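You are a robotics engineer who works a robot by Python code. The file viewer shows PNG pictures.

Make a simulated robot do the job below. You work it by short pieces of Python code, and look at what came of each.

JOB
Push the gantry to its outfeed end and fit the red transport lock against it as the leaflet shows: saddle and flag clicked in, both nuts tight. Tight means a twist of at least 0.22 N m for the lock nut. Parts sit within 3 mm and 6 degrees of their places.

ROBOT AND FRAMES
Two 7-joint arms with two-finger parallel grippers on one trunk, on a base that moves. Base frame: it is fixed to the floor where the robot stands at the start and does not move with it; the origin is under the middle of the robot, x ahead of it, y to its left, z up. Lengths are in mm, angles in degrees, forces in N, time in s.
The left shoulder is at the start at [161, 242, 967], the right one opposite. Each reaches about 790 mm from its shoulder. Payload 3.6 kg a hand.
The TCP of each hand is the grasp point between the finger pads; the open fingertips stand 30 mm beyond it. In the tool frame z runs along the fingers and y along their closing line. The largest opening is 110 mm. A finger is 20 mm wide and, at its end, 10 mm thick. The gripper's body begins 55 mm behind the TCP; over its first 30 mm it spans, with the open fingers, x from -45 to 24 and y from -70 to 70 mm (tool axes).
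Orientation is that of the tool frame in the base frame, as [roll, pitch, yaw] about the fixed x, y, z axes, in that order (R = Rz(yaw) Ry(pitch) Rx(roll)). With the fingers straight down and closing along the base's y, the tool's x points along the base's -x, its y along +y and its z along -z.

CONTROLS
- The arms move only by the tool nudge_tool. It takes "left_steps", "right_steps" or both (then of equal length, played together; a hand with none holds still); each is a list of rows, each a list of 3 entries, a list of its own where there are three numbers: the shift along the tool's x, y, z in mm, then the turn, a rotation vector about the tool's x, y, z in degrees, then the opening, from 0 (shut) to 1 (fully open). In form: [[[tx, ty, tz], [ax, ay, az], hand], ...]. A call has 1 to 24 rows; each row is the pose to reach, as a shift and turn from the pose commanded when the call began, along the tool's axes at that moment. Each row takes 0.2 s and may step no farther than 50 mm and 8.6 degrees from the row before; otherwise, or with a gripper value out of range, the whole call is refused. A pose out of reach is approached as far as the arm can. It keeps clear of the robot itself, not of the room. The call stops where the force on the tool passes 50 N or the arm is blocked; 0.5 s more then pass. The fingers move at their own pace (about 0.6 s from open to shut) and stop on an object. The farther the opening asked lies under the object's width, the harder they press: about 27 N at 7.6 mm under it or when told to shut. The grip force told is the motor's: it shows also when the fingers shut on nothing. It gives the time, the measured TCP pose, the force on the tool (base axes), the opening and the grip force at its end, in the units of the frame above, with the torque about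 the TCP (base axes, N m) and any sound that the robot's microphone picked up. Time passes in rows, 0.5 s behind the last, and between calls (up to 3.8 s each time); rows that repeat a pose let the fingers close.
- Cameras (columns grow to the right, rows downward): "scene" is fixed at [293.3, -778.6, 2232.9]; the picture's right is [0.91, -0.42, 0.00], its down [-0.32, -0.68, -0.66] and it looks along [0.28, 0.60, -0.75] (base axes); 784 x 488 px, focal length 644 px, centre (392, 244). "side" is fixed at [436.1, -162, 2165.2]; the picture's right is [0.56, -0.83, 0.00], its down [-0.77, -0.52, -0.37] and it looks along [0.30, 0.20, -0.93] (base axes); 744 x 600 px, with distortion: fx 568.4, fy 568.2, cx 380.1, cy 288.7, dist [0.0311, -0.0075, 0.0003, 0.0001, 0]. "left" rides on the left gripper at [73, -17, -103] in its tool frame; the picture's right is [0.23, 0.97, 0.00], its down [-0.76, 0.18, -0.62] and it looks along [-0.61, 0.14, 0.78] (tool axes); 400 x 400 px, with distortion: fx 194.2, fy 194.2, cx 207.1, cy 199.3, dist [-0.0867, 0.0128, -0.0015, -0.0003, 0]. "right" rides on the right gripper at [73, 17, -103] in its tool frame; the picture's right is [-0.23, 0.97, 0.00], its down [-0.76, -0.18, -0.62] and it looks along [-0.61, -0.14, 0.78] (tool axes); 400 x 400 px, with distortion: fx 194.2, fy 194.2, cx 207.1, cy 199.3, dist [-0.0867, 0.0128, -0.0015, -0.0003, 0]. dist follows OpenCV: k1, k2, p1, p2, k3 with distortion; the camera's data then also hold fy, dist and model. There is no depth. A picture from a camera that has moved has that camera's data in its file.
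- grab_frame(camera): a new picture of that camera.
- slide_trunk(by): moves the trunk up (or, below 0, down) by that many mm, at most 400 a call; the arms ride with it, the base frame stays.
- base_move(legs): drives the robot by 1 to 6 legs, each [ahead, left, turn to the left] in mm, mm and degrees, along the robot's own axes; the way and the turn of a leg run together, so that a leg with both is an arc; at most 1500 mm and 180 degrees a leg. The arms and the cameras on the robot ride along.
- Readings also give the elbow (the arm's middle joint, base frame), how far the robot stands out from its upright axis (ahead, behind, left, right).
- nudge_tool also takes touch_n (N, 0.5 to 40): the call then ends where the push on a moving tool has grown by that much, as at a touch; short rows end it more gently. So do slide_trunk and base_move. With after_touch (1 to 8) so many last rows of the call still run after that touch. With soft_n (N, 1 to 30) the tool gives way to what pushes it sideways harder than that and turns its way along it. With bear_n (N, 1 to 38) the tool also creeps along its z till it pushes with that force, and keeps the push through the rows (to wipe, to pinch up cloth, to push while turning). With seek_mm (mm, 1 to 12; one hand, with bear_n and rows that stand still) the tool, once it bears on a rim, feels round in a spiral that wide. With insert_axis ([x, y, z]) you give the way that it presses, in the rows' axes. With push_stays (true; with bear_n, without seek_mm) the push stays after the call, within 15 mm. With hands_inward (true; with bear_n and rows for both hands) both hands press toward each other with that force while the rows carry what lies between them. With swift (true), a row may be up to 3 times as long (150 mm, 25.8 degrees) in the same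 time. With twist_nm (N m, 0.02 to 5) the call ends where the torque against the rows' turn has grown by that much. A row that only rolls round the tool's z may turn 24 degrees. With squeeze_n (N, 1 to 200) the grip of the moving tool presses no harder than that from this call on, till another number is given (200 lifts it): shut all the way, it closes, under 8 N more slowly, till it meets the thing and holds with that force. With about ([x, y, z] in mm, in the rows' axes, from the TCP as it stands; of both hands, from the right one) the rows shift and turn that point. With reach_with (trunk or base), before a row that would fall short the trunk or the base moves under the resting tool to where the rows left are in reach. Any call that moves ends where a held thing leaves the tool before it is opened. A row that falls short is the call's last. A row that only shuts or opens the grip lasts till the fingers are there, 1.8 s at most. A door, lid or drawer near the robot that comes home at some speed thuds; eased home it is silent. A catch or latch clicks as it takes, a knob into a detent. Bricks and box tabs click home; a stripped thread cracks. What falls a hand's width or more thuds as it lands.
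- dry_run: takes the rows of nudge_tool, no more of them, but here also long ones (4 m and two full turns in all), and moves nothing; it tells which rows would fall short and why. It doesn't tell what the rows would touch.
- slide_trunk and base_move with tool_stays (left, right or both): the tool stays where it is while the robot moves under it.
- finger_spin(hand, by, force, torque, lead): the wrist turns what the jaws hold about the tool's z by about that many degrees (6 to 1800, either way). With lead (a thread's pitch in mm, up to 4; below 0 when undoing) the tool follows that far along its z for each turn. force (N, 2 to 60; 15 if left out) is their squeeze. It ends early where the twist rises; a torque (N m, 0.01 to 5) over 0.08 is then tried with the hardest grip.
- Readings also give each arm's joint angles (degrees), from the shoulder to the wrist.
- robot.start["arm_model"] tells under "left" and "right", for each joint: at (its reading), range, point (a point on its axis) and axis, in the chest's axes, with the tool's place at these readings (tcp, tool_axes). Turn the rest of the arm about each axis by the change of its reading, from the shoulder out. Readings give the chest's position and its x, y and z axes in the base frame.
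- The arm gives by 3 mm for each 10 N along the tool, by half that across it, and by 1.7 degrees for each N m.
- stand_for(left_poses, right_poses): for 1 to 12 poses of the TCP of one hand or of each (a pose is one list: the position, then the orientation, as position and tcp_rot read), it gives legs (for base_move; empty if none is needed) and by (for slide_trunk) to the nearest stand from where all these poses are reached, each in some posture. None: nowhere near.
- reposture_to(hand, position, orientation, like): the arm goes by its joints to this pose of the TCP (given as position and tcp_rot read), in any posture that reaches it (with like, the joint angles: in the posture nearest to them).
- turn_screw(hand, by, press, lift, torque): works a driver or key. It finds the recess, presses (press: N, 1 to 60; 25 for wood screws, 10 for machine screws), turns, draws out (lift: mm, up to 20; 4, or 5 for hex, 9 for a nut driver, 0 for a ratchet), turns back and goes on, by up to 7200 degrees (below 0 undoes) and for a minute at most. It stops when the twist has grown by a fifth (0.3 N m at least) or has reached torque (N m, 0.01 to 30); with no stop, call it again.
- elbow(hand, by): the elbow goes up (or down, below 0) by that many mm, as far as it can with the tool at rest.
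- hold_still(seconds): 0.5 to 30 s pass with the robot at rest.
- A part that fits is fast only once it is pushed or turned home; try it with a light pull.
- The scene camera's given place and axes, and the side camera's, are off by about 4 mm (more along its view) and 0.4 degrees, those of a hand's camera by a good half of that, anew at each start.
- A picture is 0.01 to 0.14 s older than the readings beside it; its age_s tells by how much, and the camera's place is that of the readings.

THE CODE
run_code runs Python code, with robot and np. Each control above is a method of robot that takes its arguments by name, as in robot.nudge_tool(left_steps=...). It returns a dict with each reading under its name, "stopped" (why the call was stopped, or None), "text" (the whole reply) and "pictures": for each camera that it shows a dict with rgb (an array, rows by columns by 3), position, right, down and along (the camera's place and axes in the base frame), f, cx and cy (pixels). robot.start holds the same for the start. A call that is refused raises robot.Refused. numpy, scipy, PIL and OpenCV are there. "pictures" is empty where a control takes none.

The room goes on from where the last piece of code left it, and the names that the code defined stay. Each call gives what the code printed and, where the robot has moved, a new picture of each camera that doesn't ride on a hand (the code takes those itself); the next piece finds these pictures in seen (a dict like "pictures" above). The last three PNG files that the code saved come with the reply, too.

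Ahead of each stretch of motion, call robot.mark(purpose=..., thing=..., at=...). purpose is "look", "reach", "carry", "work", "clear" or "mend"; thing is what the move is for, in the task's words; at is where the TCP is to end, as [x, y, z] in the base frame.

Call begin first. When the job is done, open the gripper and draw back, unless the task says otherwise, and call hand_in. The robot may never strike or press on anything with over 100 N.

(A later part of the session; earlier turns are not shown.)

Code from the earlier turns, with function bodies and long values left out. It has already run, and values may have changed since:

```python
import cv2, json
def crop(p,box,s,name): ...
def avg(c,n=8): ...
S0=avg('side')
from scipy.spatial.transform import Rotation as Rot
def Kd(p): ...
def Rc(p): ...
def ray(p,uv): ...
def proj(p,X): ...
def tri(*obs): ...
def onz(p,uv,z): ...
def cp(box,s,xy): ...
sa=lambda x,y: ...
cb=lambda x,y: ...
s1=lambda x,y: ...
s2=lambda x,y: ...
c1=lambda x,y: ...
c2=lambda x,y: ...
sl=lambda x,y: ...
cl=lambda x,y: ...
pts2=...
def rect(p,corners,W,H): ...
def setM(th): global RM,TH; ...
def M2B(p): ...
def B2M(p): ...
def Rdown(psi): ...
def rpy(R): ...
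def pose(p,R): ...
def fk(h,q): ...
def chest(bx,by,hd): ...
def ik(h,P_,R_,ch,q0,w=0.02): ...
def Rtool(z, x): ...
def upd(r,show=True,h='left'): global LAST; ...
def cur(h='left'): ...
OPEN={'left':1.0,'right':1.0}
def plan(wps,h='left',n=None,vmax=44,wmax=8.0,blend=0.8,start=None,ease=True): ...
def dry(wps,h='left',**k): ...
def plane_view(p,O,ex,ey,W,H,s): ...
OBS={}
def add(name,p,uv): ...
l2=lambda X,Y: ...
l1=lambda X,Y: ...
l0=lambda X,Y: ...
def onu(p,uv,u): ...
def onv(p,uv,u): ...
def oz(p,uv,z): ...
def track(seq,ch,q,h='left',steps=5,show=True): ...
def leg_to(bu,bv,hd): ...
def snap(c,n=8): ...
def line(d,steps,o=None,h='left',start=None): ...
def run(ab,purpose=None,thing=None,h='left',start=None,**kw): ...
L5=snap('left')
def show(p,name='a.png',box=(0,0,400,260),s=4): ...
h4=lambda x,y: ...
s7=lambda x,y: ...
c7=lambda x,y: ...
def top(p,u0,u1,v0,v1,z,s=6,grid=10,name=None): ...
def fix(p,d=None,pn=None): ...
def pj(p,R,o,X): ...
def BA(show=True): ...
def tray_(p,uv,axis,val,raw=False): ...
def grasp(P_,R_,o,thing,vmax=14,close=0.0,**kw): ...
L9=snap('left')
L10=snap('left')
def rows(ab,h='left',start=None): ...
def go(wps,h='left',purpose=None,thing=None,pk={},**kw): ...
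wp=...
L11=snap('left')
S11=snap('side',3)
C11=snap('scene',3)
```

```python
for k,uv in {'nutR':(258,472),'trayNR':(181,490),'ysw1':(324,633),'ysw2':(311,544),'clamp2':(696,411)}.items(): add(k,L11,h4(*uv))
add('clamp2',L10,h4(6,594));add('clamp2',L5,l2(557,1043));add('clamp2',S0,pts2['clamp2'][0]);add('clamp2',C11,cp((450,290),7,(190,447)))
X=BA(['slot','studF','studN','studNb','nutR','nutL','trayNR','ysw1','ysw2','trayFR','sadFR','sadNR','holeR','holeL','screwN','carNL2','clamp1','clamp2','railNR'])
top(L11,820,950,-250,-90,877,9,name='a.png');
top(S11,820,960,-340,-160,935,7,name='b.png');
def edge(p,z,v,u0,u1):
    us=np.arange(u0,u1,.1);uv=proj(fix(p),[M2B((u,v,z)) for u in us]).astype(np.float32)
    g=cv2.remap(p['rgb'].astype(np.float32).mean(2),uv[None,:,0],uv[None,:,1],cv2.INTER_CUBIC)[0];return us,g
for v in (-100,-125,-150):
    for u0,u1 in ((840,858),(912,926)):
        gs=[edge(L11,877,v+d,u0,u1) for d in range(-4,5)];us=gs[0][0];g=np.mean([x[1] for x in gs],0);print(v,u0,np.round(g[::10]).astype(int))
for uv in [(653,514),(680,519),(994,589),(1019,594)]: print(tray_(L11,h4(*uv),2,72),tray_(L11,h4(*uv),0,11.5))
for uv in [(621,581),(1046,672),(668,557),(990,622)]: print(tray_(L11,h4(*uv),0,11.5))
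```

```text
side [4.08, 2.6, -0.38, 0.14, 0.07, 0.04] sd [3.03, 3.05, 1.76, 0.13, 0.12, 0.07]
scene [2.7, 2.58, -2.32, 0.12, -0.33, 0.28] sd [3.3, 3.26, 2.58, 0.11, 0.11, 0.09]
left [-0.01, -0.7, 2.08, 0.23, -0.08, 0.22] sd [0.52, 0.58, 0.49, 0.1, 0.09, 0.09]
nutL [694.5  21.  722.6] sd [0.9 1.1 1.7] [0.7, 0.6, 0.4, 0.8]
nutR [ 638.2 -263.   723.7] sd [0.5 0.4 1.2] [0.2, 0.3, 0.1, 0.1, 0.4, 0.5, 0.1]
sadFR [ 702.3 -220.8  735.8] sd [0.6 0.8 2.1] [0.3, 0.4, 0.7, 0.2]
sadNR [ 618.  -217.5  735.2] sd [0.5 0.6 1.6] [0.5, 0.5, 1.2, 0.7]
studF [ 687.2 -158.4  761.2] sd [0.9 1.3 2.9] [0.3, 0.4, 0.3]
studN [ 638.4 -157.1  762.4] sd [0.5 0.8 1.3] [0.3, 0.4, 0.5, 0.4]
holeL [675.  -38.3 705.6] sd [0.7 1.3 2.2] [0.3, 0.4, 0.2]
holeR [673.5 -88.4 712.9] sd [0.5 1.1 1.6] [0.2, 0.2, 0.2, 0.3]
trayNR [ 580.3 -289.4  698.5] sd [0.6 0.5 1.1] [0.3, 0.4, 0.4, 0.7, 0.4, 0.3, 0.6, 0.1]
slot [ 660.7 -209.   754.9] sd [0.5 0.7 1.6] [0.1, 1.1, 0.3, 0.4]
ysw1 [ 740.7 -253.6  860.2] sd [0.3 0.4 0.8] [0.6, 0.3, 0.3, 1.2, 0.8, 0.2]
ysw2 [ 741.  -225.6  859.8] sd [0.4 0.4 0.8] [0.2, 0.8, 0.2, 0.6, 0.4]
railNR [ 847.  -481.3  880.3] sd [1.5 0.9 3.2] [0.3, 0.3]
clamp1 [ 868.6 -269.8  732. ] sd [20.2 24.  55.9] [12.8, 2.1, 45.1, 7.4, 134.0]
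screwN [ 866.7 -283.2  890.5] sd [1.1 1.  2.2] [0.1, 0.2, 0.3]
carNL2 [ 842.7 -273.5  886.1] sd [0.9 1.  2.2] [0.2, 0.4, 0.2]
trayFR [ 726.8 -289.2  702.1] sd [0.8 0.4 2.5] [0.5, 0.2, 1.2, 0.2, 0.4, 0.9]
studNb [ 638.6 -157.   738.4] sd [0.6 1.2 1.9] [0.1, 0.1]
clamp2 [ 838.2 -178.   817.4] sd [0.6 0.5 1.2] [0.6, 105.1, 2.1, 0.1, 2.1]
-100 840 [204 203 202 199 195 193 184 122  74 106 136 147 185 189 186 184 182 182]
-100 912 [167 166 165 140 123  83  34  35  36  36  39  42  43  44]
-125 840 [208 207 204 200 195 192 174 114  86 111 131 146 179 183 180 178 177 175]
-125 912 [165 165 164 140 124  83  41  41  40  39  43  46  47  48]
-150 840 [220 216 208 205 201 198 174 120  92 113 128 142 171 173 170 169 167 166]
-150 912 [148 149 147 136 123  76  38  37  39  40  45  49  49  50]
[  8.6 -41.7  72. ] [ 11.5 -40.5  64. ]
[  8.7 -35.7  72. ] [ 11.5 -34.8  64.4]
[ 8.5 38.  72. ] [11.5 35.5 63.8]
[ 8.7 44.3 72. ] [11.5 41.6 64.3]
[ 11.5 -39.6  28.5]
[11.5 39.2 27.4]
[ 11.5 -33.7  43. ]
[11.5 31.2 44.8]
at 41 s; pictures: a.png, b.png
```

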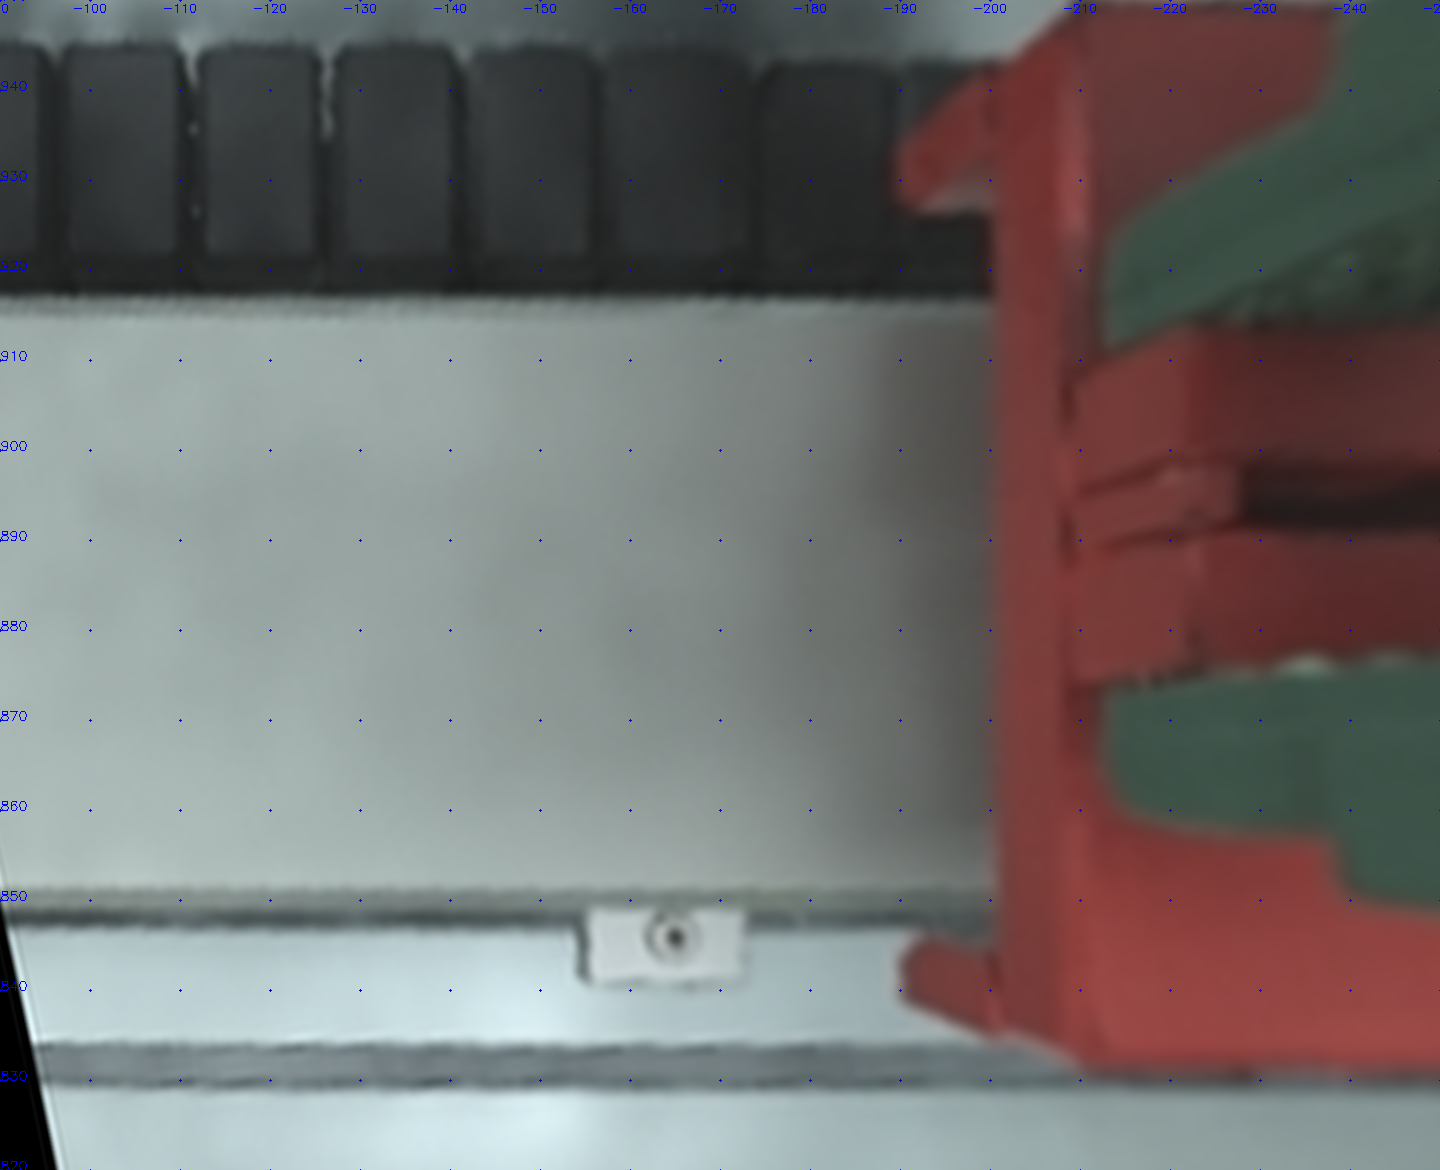

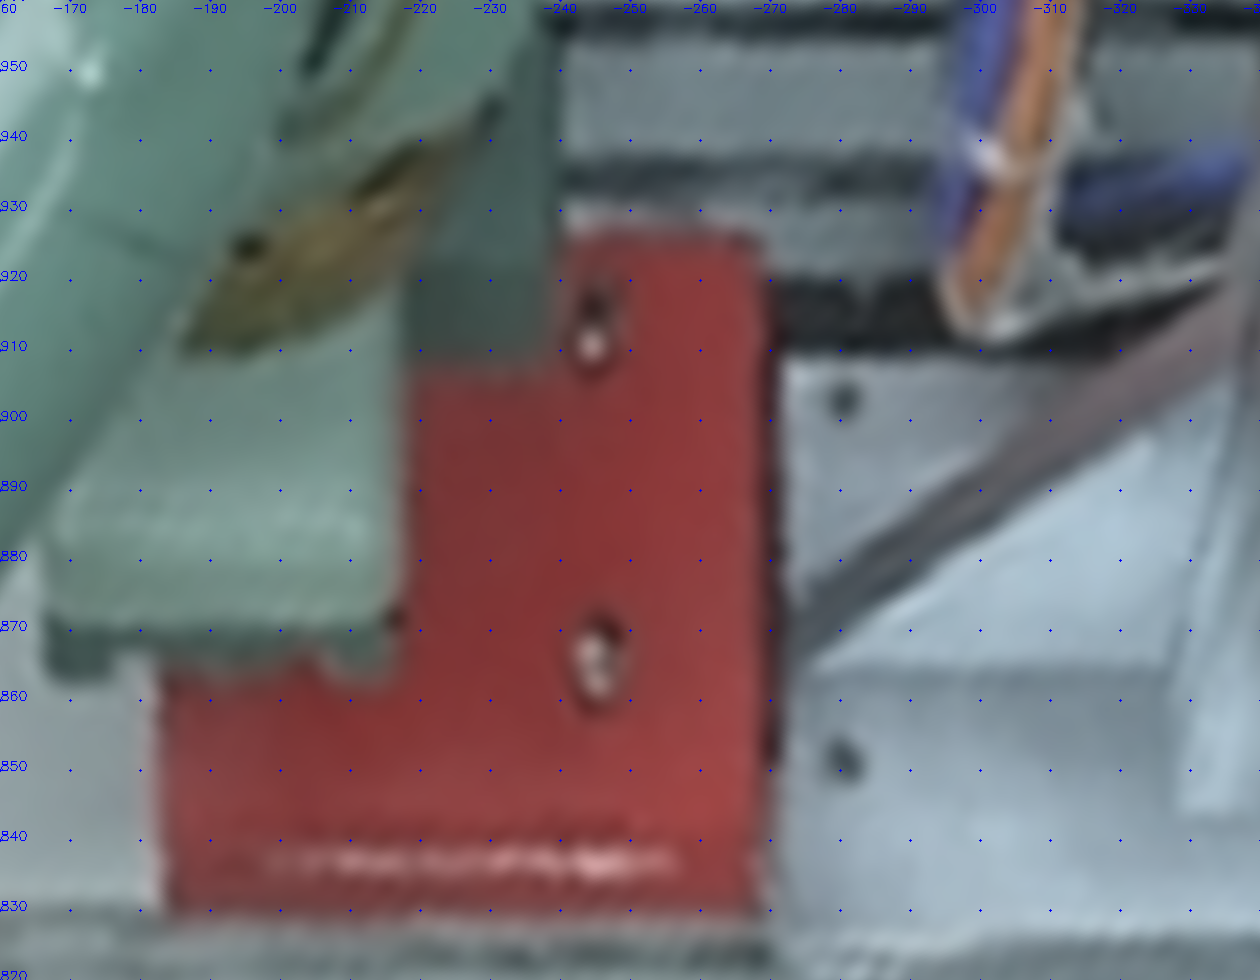

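```python
OBS['clamp1']=[o for o in OBS['clamp1'] if o[0] is not L10];OBS['clamp2']=[o for o in OBS['clamp2'] if o[0] is not L10];add('clamp2',L10,h4(41,156))
X=BA(['clamp1','clamp2','carNL2','screwN'])
r=go([((882.8,-191.3,961),Rdown(90.1),0),((882.8,-191.3,926),Rdown(90.1),0)],purpose='carry',thing='saddle',pk=dict(vmax=4,ease=False,blend=0.3),touch_n=6)
L12=snap('left');show(L12);S12=snap('side',3);C12=snap('scene',3);crop(C12,(450,290,590,430),7,'b.png')
top(S12,820,960,-340,-160,890,7,name='c.png');
```

```text
side [2.98, 1.49, -0.42, 0.06, 0.14, 0.05] sd [2.91, 2.94, 1.7, 0.12, 0.12, 0.07]
scene [2.4, 1.62, -2.51, 0.07, -0.32, 0.27] sd [3.23, 3.17, 2.51, 0.1, 0.11, 0.09]
left [0.41, -1.11, 1.64, 0.19, 0.01, 0.01] sd [0.49, 0.54, 0.43, 0.1, 0.08, 0.07]
clamp1 [ 839.5 -299.2  807. ] sd [0.7 0.5 1.1] [0.3, 0.4, 0.1, 0.2]
screwN [ 866.5 -284.   890.1] sd [1.1 1.  2.2] [0.1, 0.1, 0.1]
carNL2 [ 842.5 -274.2  885.5] sd [0.9 1.  2.2] [0.2, 0.4, 0.4]
clamp2 [ 838.5 -179.6  809.4] sd [0.5 0.4 1. ] [0.1, 0.7, 0.8, 0.4, 0.2]
stopped: None | t 44.0 | M pos [ 882.6 -191.3  927.6] | z [0.0, -0.003, -1.0] x [-0.003, 1.0, -0.003]
  F(M) [ 0.2 -0.7 -5.1] Mom [0.08, -0.01, 0.01] w 23.8 gf 27.4 q [134.7, 56.0, -93.9, 75.4, -131.7, 134.5, 80.1] elb [ 653.1  -35.  1035. ]
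  extra {"left joints allow a turn about the tool's z of": [260.0, -110.0]}
at 44 s; pictures: scene, side, a.png, b.png, c.png
```

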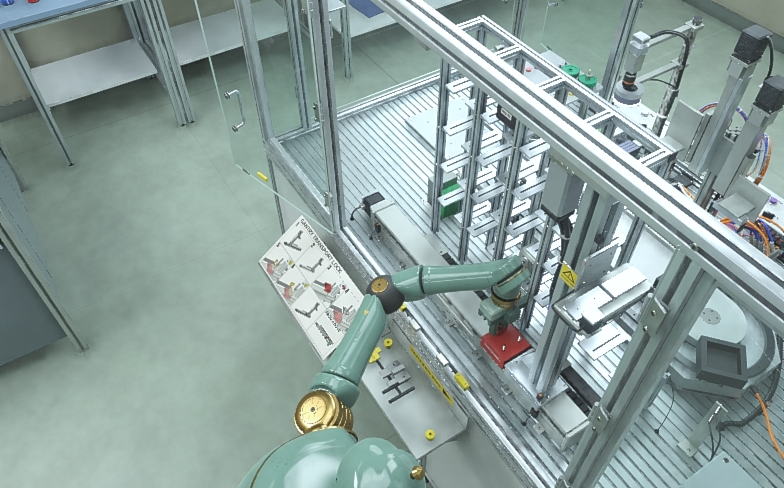

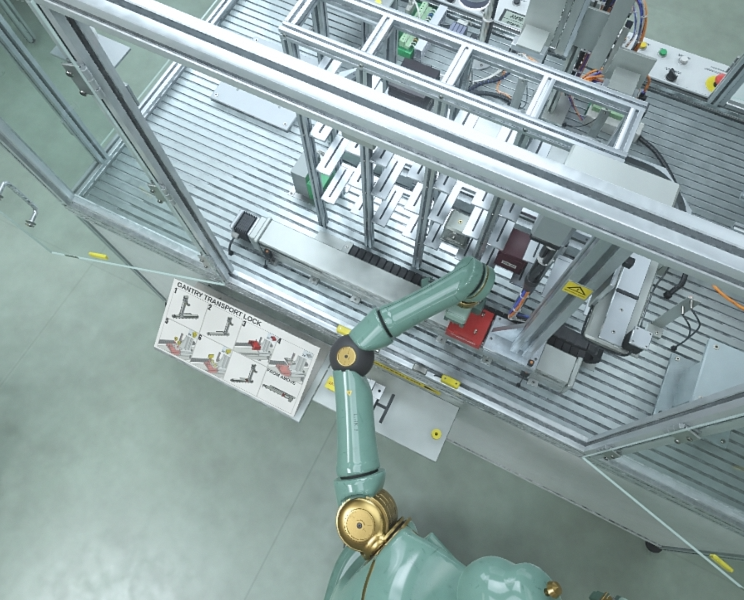

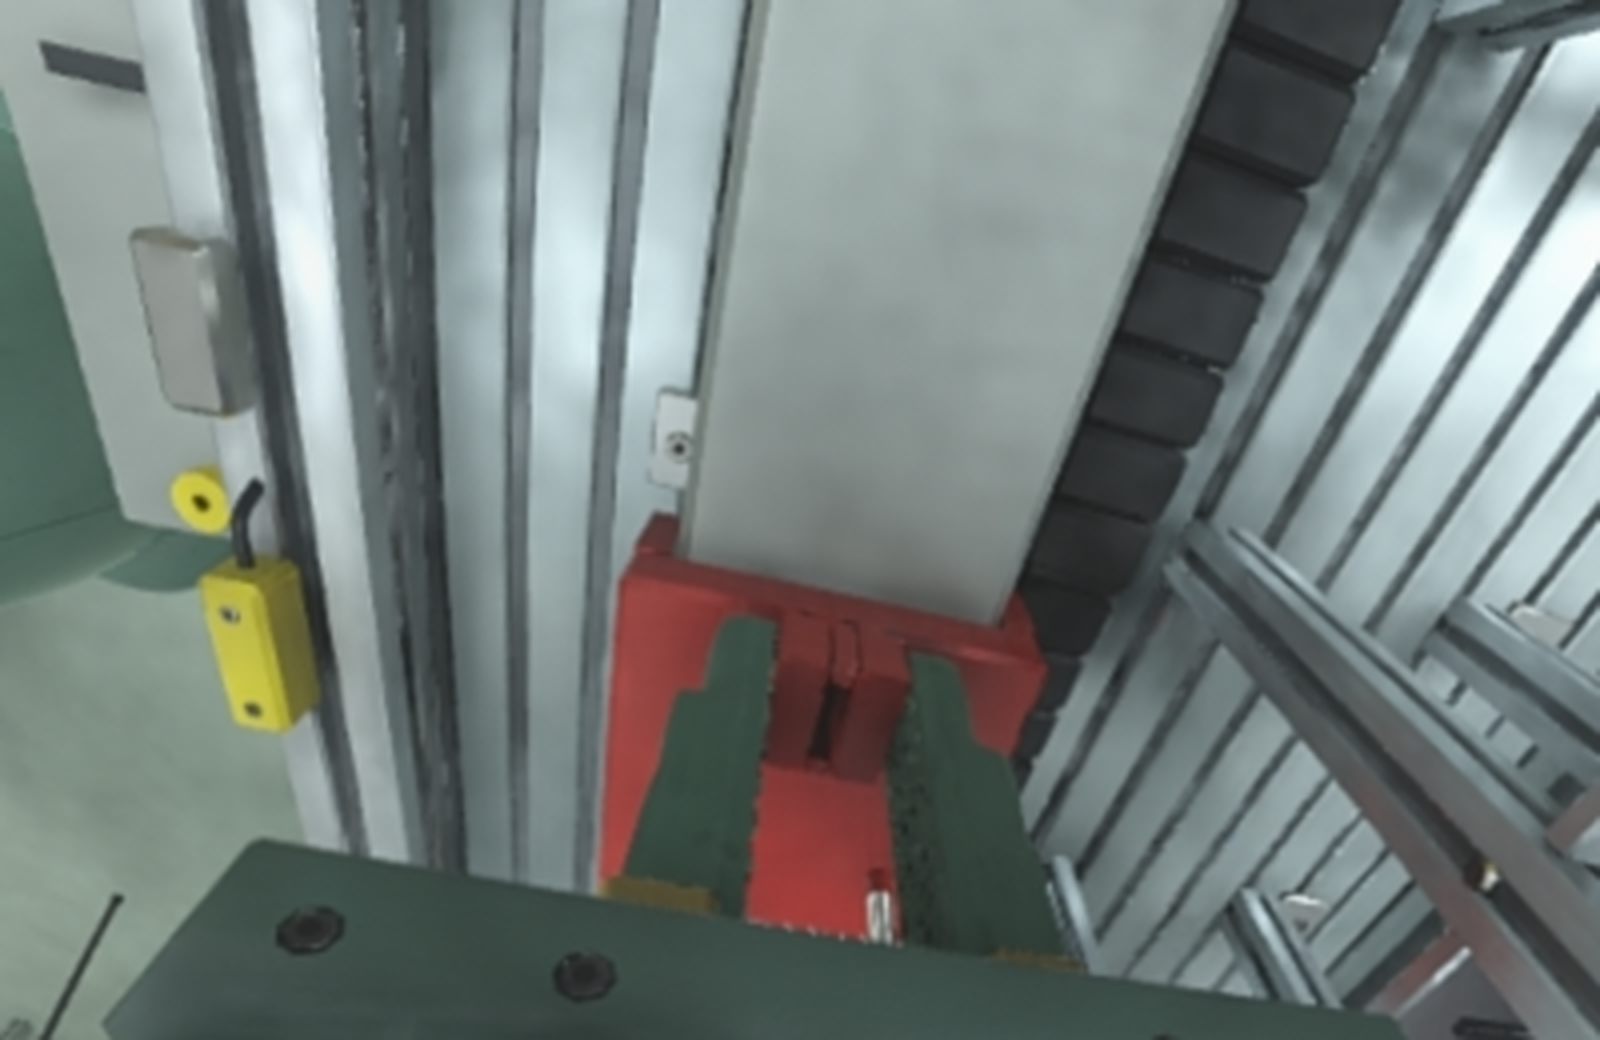

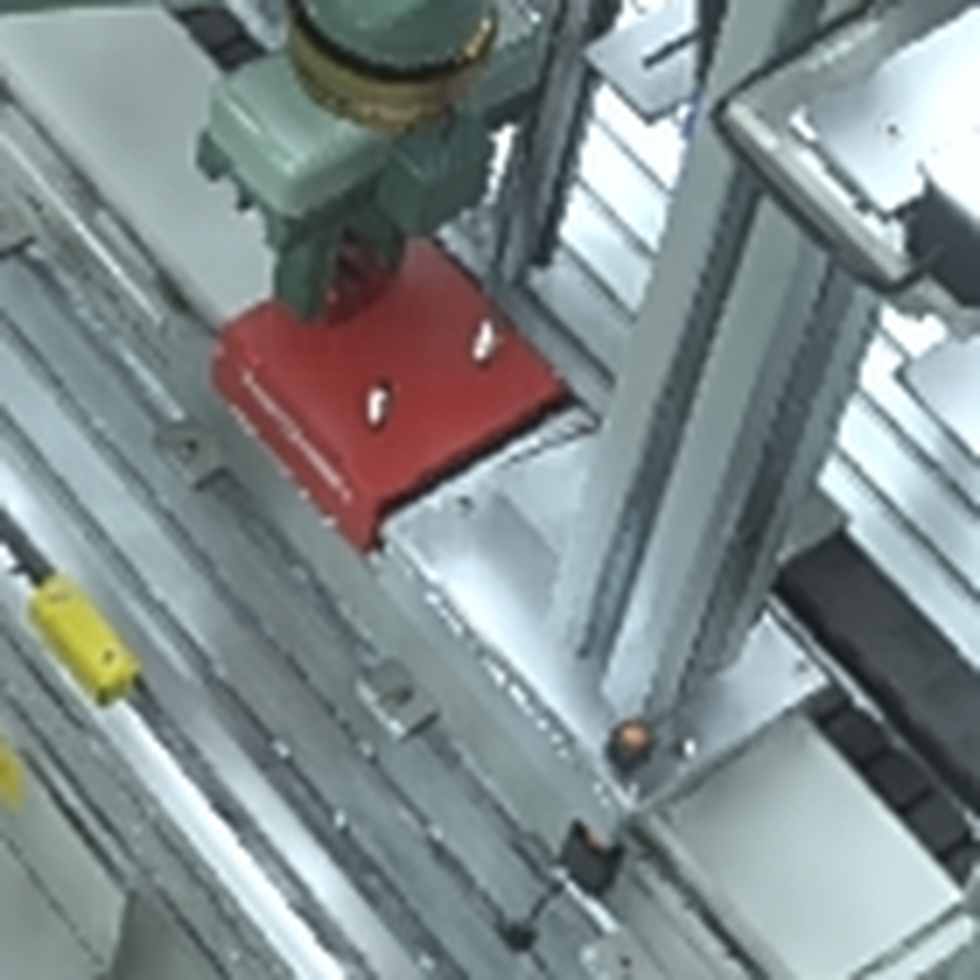

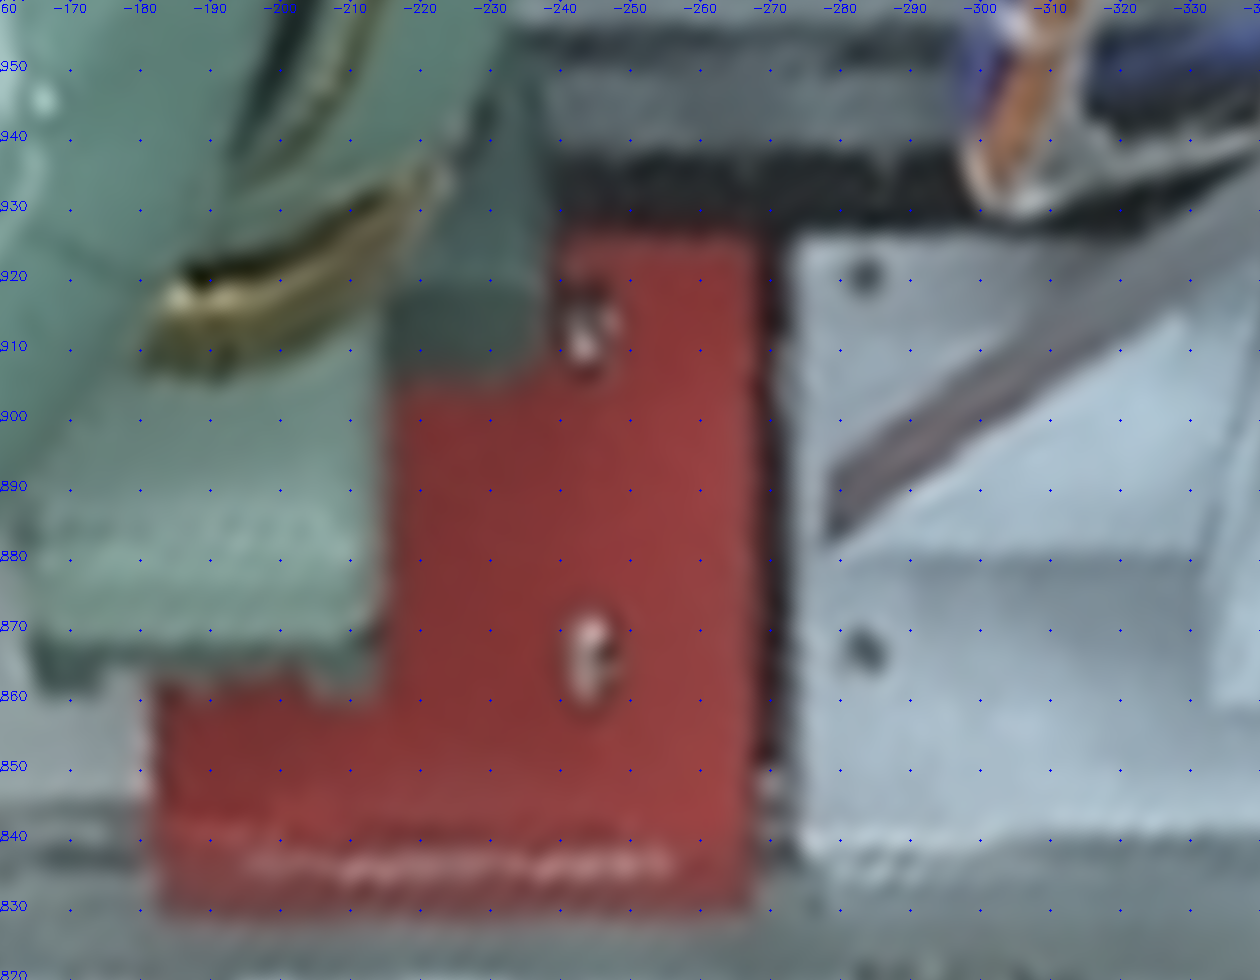

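```python
r=run(line((0,-1,-0.12),[1]*8),'work','saddle',touch_n=5)
```

```text
stopped: stopped in row 6 (left hand): the force on the tool changed by as much as was asked; the commanded pose now lies on the row's line, as far along as the tool got | t 45.6 | M pos [ 883.6 -191.2  926.6] | z [-0.002, 0.002, -1.0] x [-0.003, 1.0, 0.002]
  F(M) [-0.9  3.6 -2.5] Mom [0.23, -0.02, 0.01] w 23.8 gf 26.8 q [134.7, 55.6, -94.1, 75.1, -131.9, 134.6, 80.1] elb [ 652.2  -39.2 1037.2]
  extra {"left joints allow a turn about the tool's z of": [260.0, -110.0], 'stopped in row 6 (left hand)': "the force on the tool changed by as much as was asked; the commanded pose now lies on the row's line, as far along as the tool got"}
at 46 s; pictures: scene, side
```

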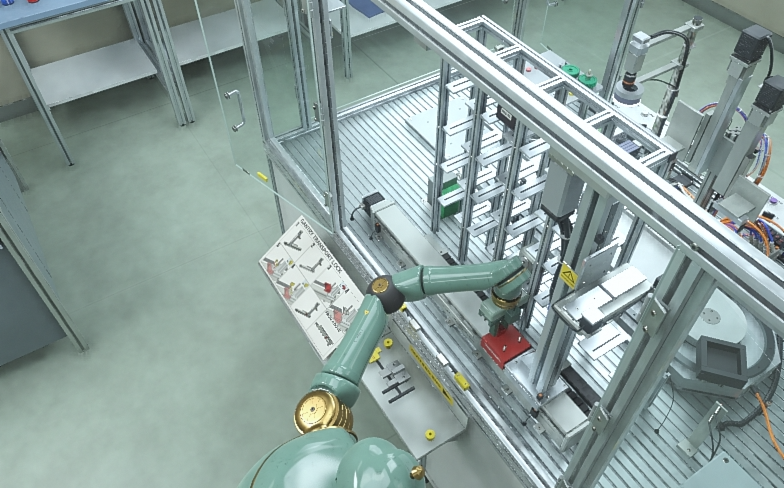

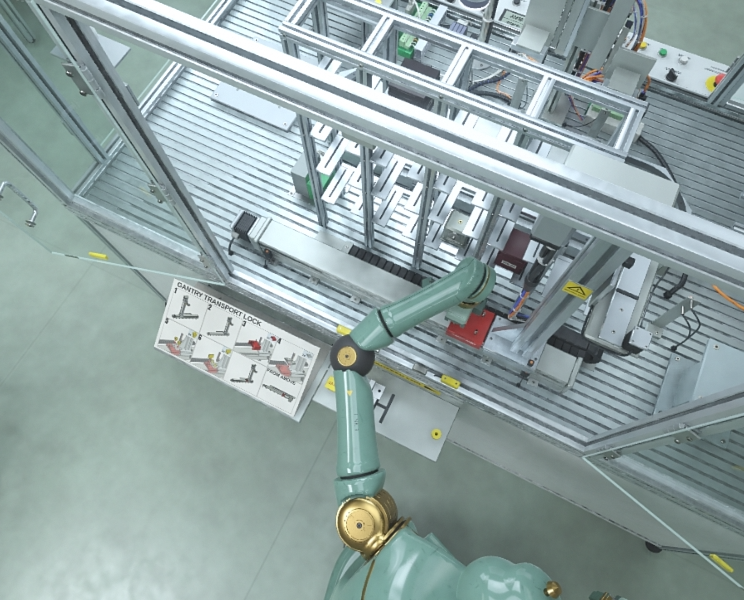

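```python
r=run(line((0,0,-1),[1.3]*18),'work','saddle',touch_n=28)
L13=snap('left');show(L13);C13=snap('scene',3);crop(C13,(450,290,590,430),7,'b.png')
```

```text
stopped: stopped in row 14 (left hand): the force on the tool changed by as much as was asked; the commanded pose now lies on the row's line, as far along as the tool got | t 49.0 | M pos [ 884.1 -191.3  922.9] | z [0.004, -0.007, -1.0] x [-0.005, 1.0, -0.007]
  F(M) [-2.5  1.2 -3.2] Mom [-0.04, -0.2, 0.0] w 23.8 gf 27.1 q [133.9, 56.2, -93.3, 75.8, -131.6, 133.8, 81.0] elb [ 653.4  -34.2 1030.2]
  extra {"left joints allow a turn about the tool's z of": [260.0, -110.0], 'heard': 'snap', 'stopped in row 14 (left hand)': "the force on the tool changed by as much as was asked; the commanded pose now lies on the row's line, as far along as the tool got"}
at 49 s; pictures: scene, side, a.png, b.png
```

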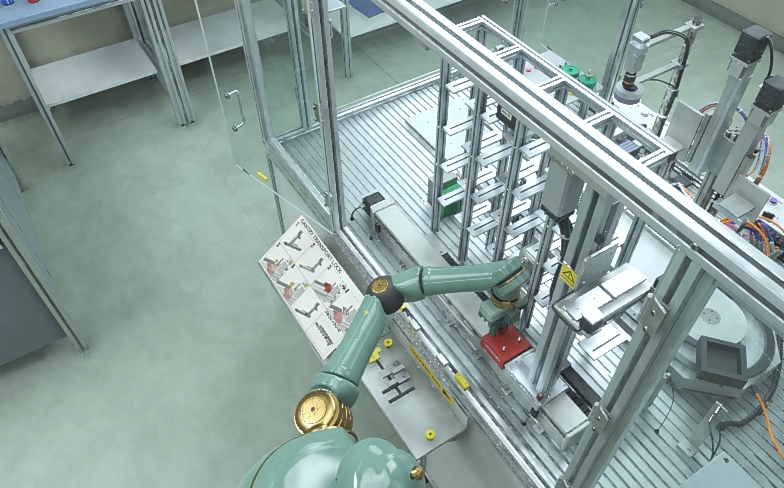

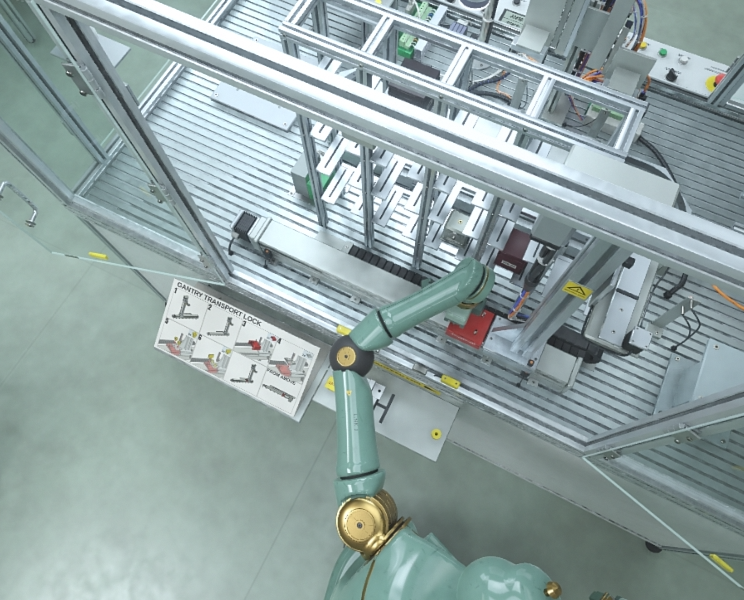

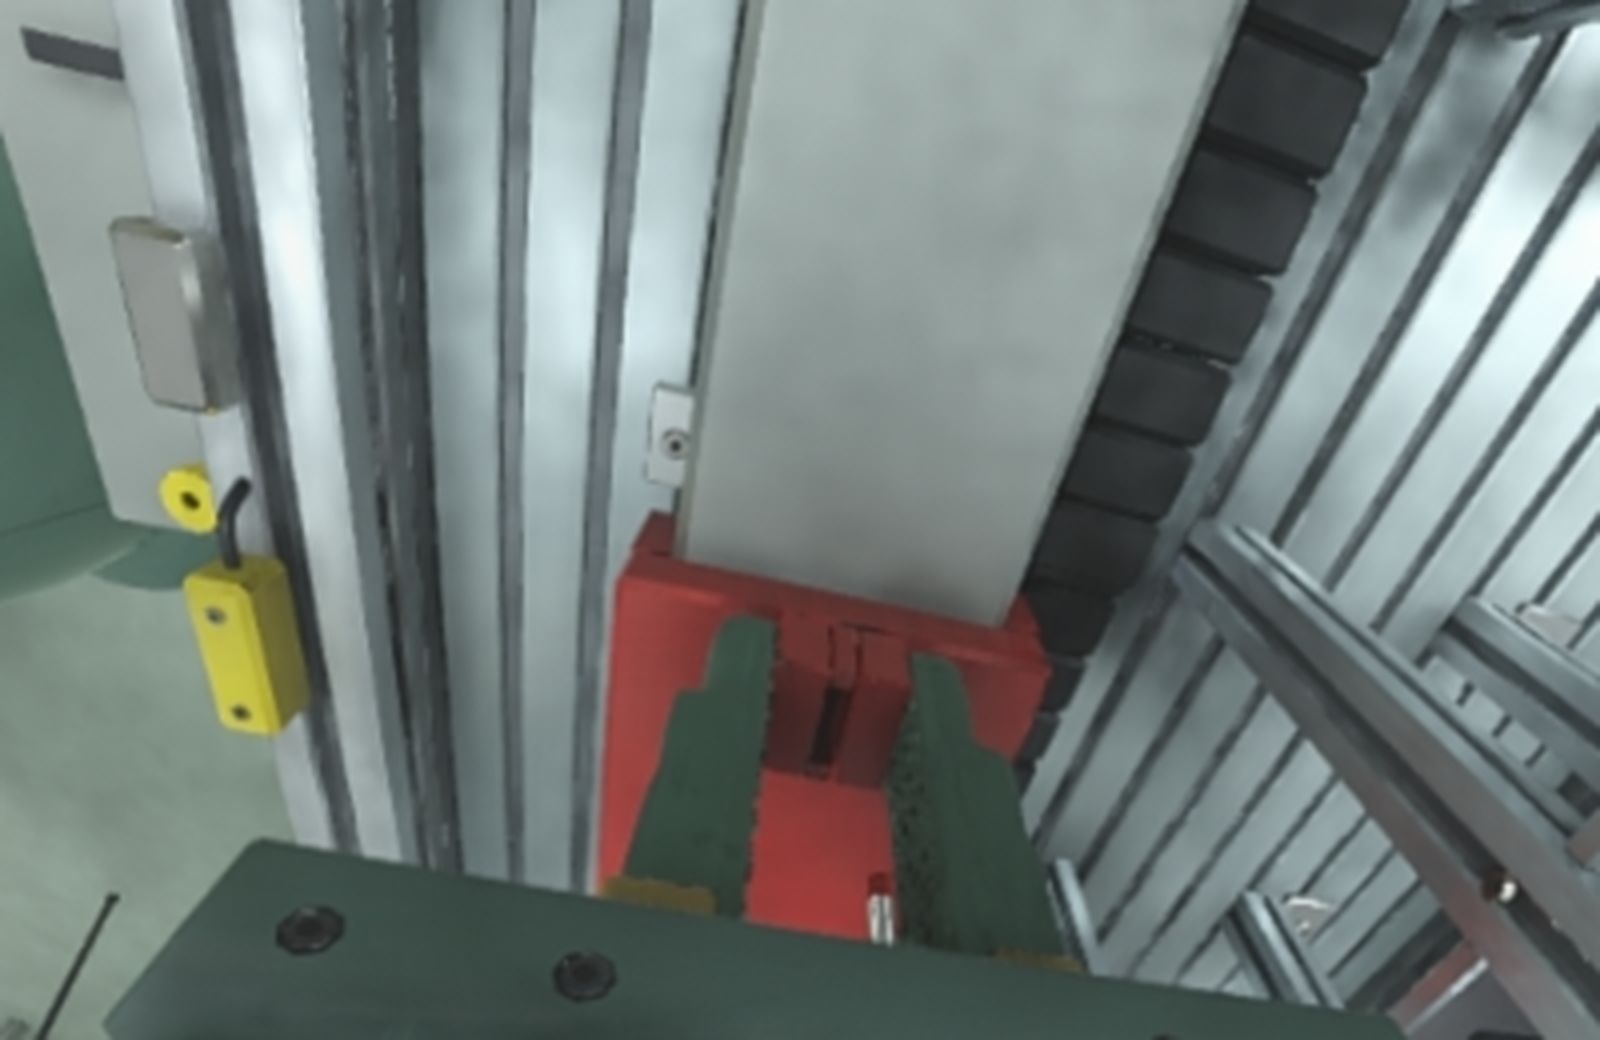

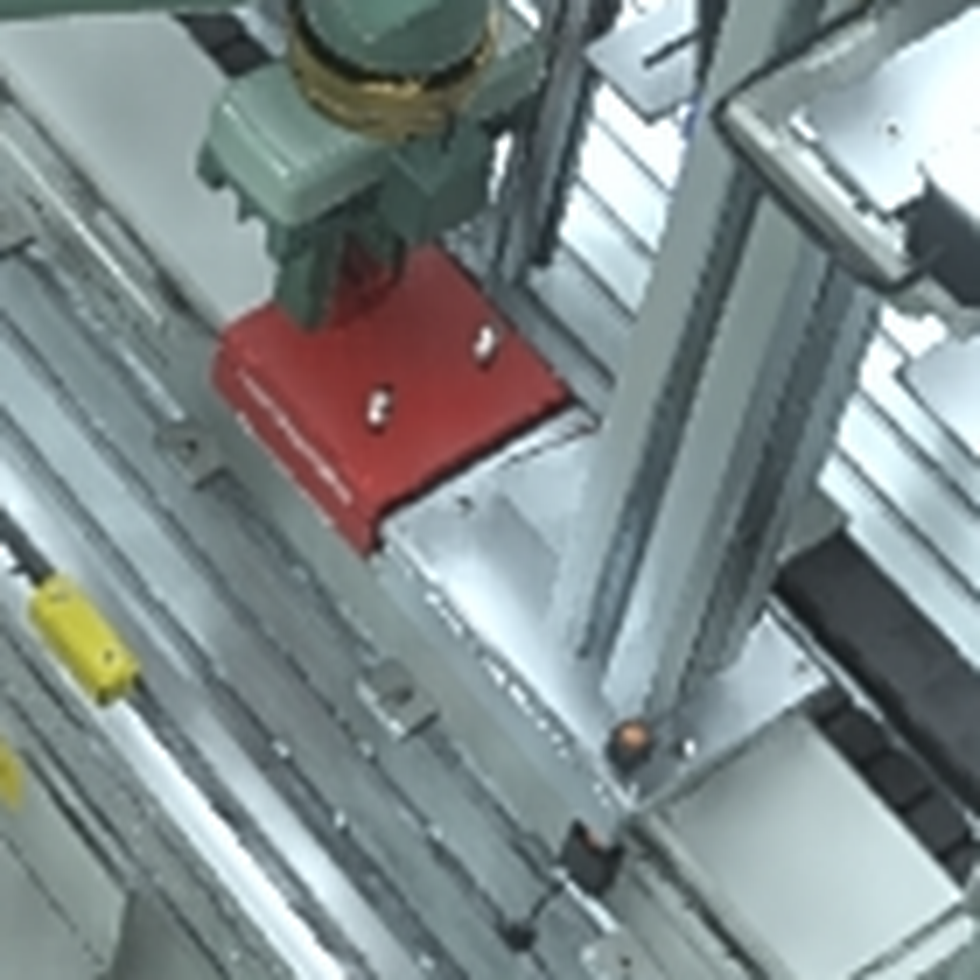

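```python
r=run(line((0,0,1),[1,1,1,0.5]),'work','saddle',touch_n=9)
```

```text
stopped: None | t 49.9 | M pos [ 884.2 -191.3  922.9] | z [0.0, -0.007, -1.0] x [-0.003, 1.0, -0.007]
  F(M) [-2.9  0.9 -9.7] Mom [-0.12, -0.13, -0.1] w 23.8 gf 27.1 q [134.0, 56.1, -93.3, 75.8, -131.6, 134.0, 80.9] elb [ 653.4  -34.2 1030.2]
  extra {"left joints allow a turn about the tool's z of": [260.0, -110.0]}
at 50 s; pictures: scene, side
```

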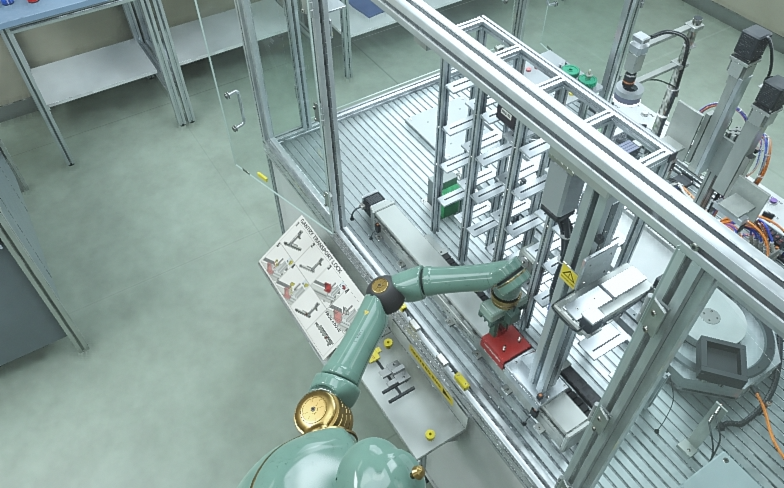

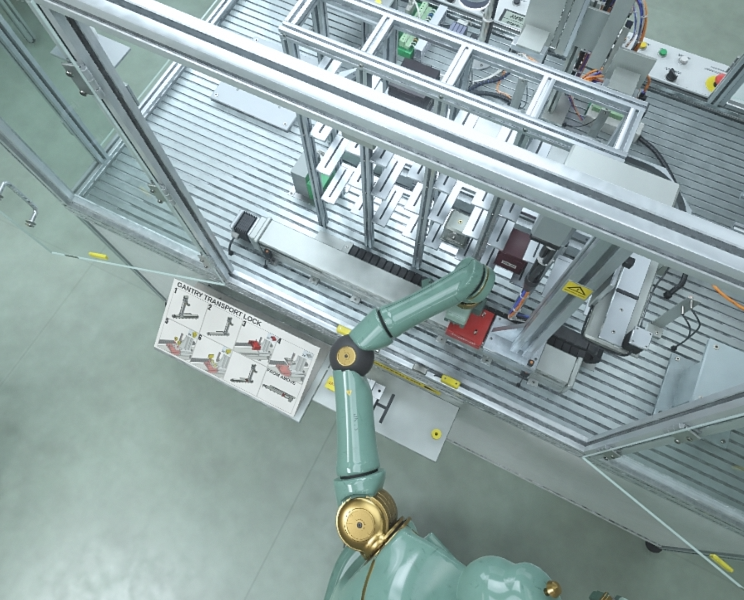

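```python
SADPOSE=cur()
p,R=cur()
ab=[(p+[0,0,-2.5],R,0.5)]
OPEN['left']=0.5
ab+=plan([((883,-191,965),Rdown(90),0.55),((862,-180,1010),Rdown(72),0.58)],vmax=22)
run(ab,'clear','saddle')
L14=snap('left');show(L14);S14=snap('side',3);C14=snap('scene',3);crop(C14,(350,330,430,410),12,'b.png')
```

```text
stopped: None | t 51.9 | M pos [ 861.1 -181.4 1011.2] | z [0.002, 0.005, -1.0] x [0.312, 0.95, 0.005]
  F(M) [-0.3 -0.1 -0.4] Mom [0.05, -0.02, 0.0] w 63.3 gf 0.1 q [151.8, 52.7, -105.7, 71.0, -131.8, 145.8, 51.4] elb [ 632.1  -40.8 1088.1]
  extra {"left joints allow a turn about the tool's z of": [230.0, -130.0]}
at 52 s; pictures: scene, side, a.png, b.png
```

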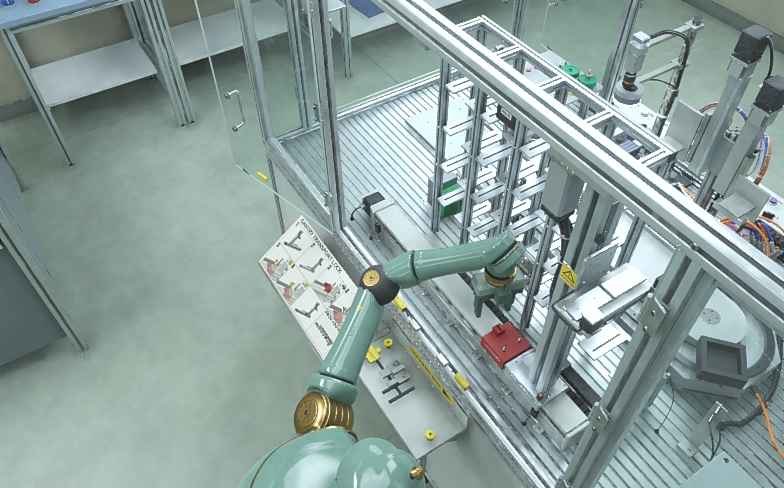

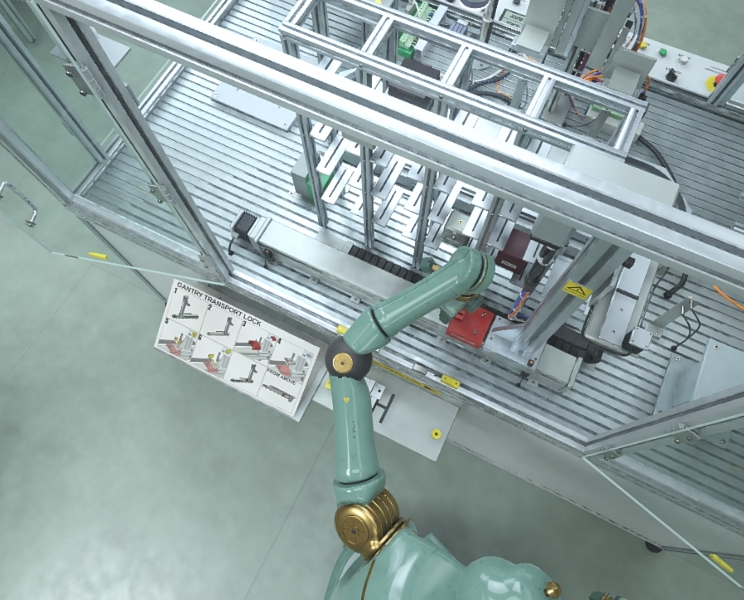

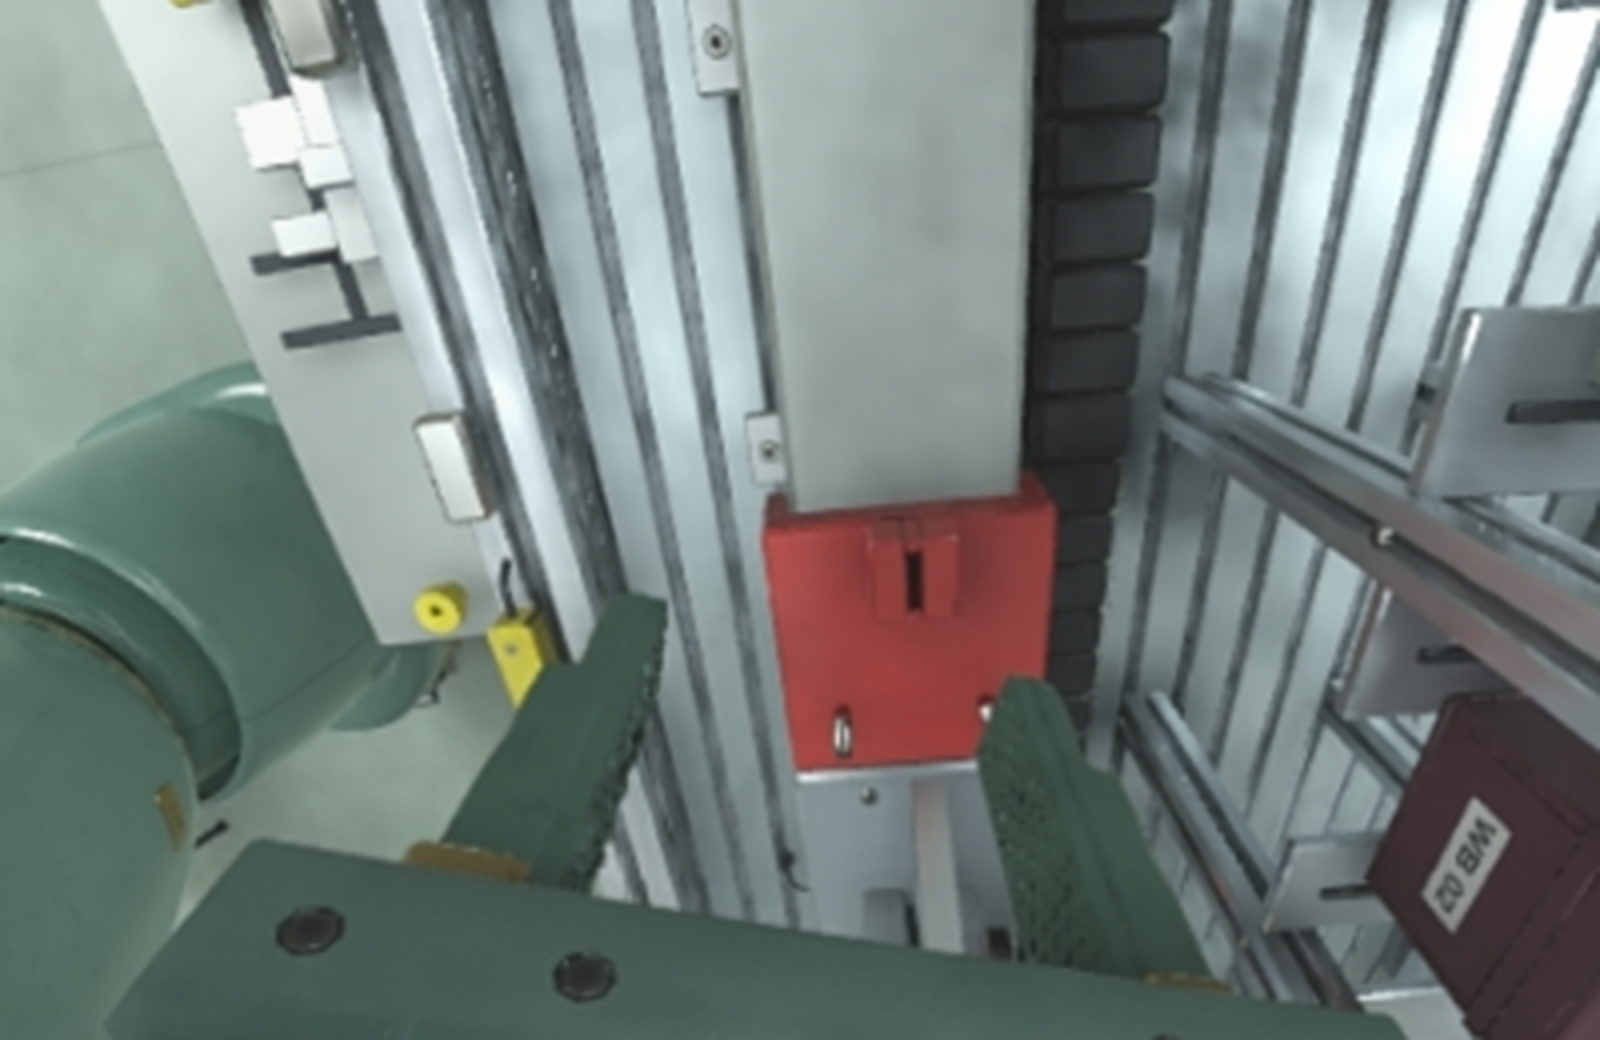

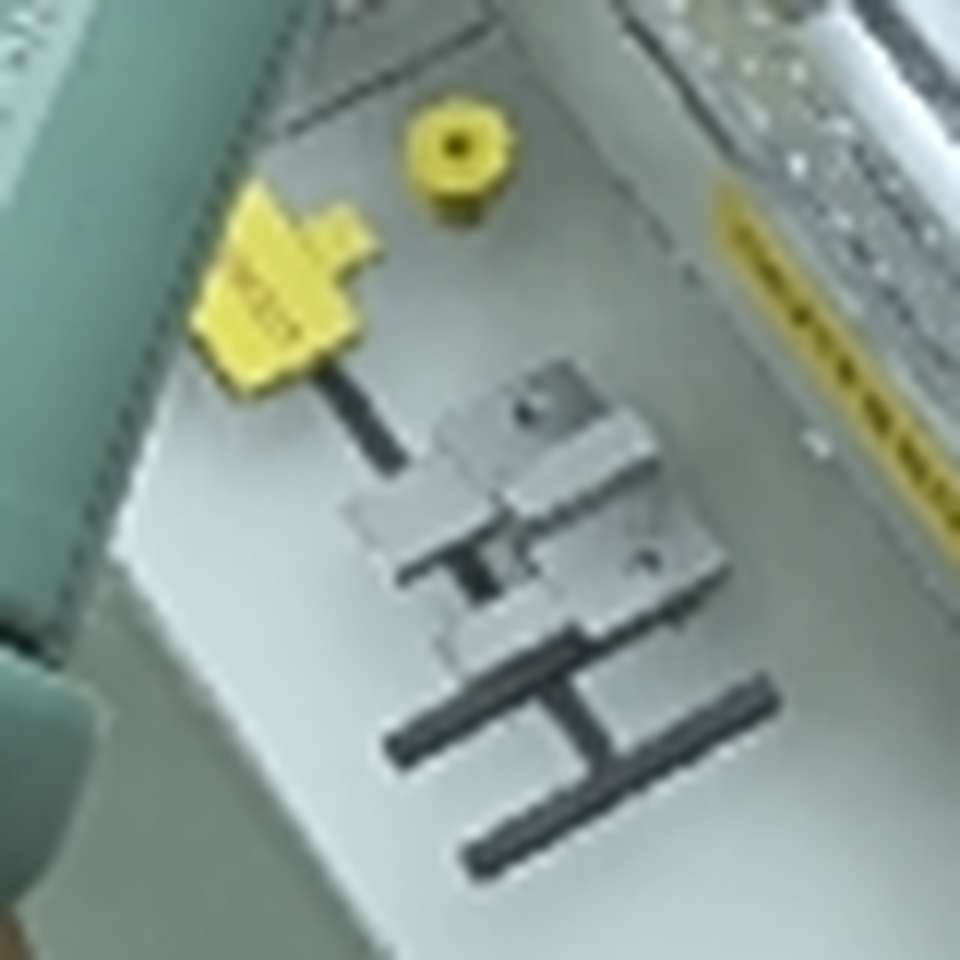

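```python
for k,uv in {'nutR':(436,610),'trayNR':(380,644),'ysw2':(512,649),'clamp2':(768,452),'screwN':(869,795)}.items(): add(k,L14,h4(*uv))
for k,uv in {'nutR':(190,500),'ysw2':(215,615),'ysw1':(240,712),'clamp2':(676,445)}.items(): add(k,L13,h4(*uv))
add('slotP',L14,h4(914,580));add('slotP',L13,h4(830,727))
wp=[((770,-135,1000),Rdown(15),0.58),((680,-90,945),Rdown(-45),0.58),((650,-72,850),Rdown(-86),0.58)]
go(wp,purpose='reach',thing='bridge')
L15=snap('left');show(L15)
```

```text
Traceback (most recent call last):
  File "code32", line 6, in <module>
    go(wp,purpose='reach',thing='bridge')
    ~~^^^^^^^^^^^^^^^^^^^^^^^^^^^^^^^^^^^
  File "code25", line 14, in go
    if 'every row is in reach' not in t: raise RuntimeError(t)
                                         ^^^^^^^^^^^^^^^^^^^^^
RuntimeError: left hand would fall short: row 13, 14, 15, 16, 17, 18 (row 13: joint 1, 6 at its end (1 is at the shoulder); short by 7.0 mm and 3.0 degrees; another posture of the arm reaches the last pose; with reach_with the robot looks for a place from which the rows are in reach)
at 52 s; pictures: scene, side
```

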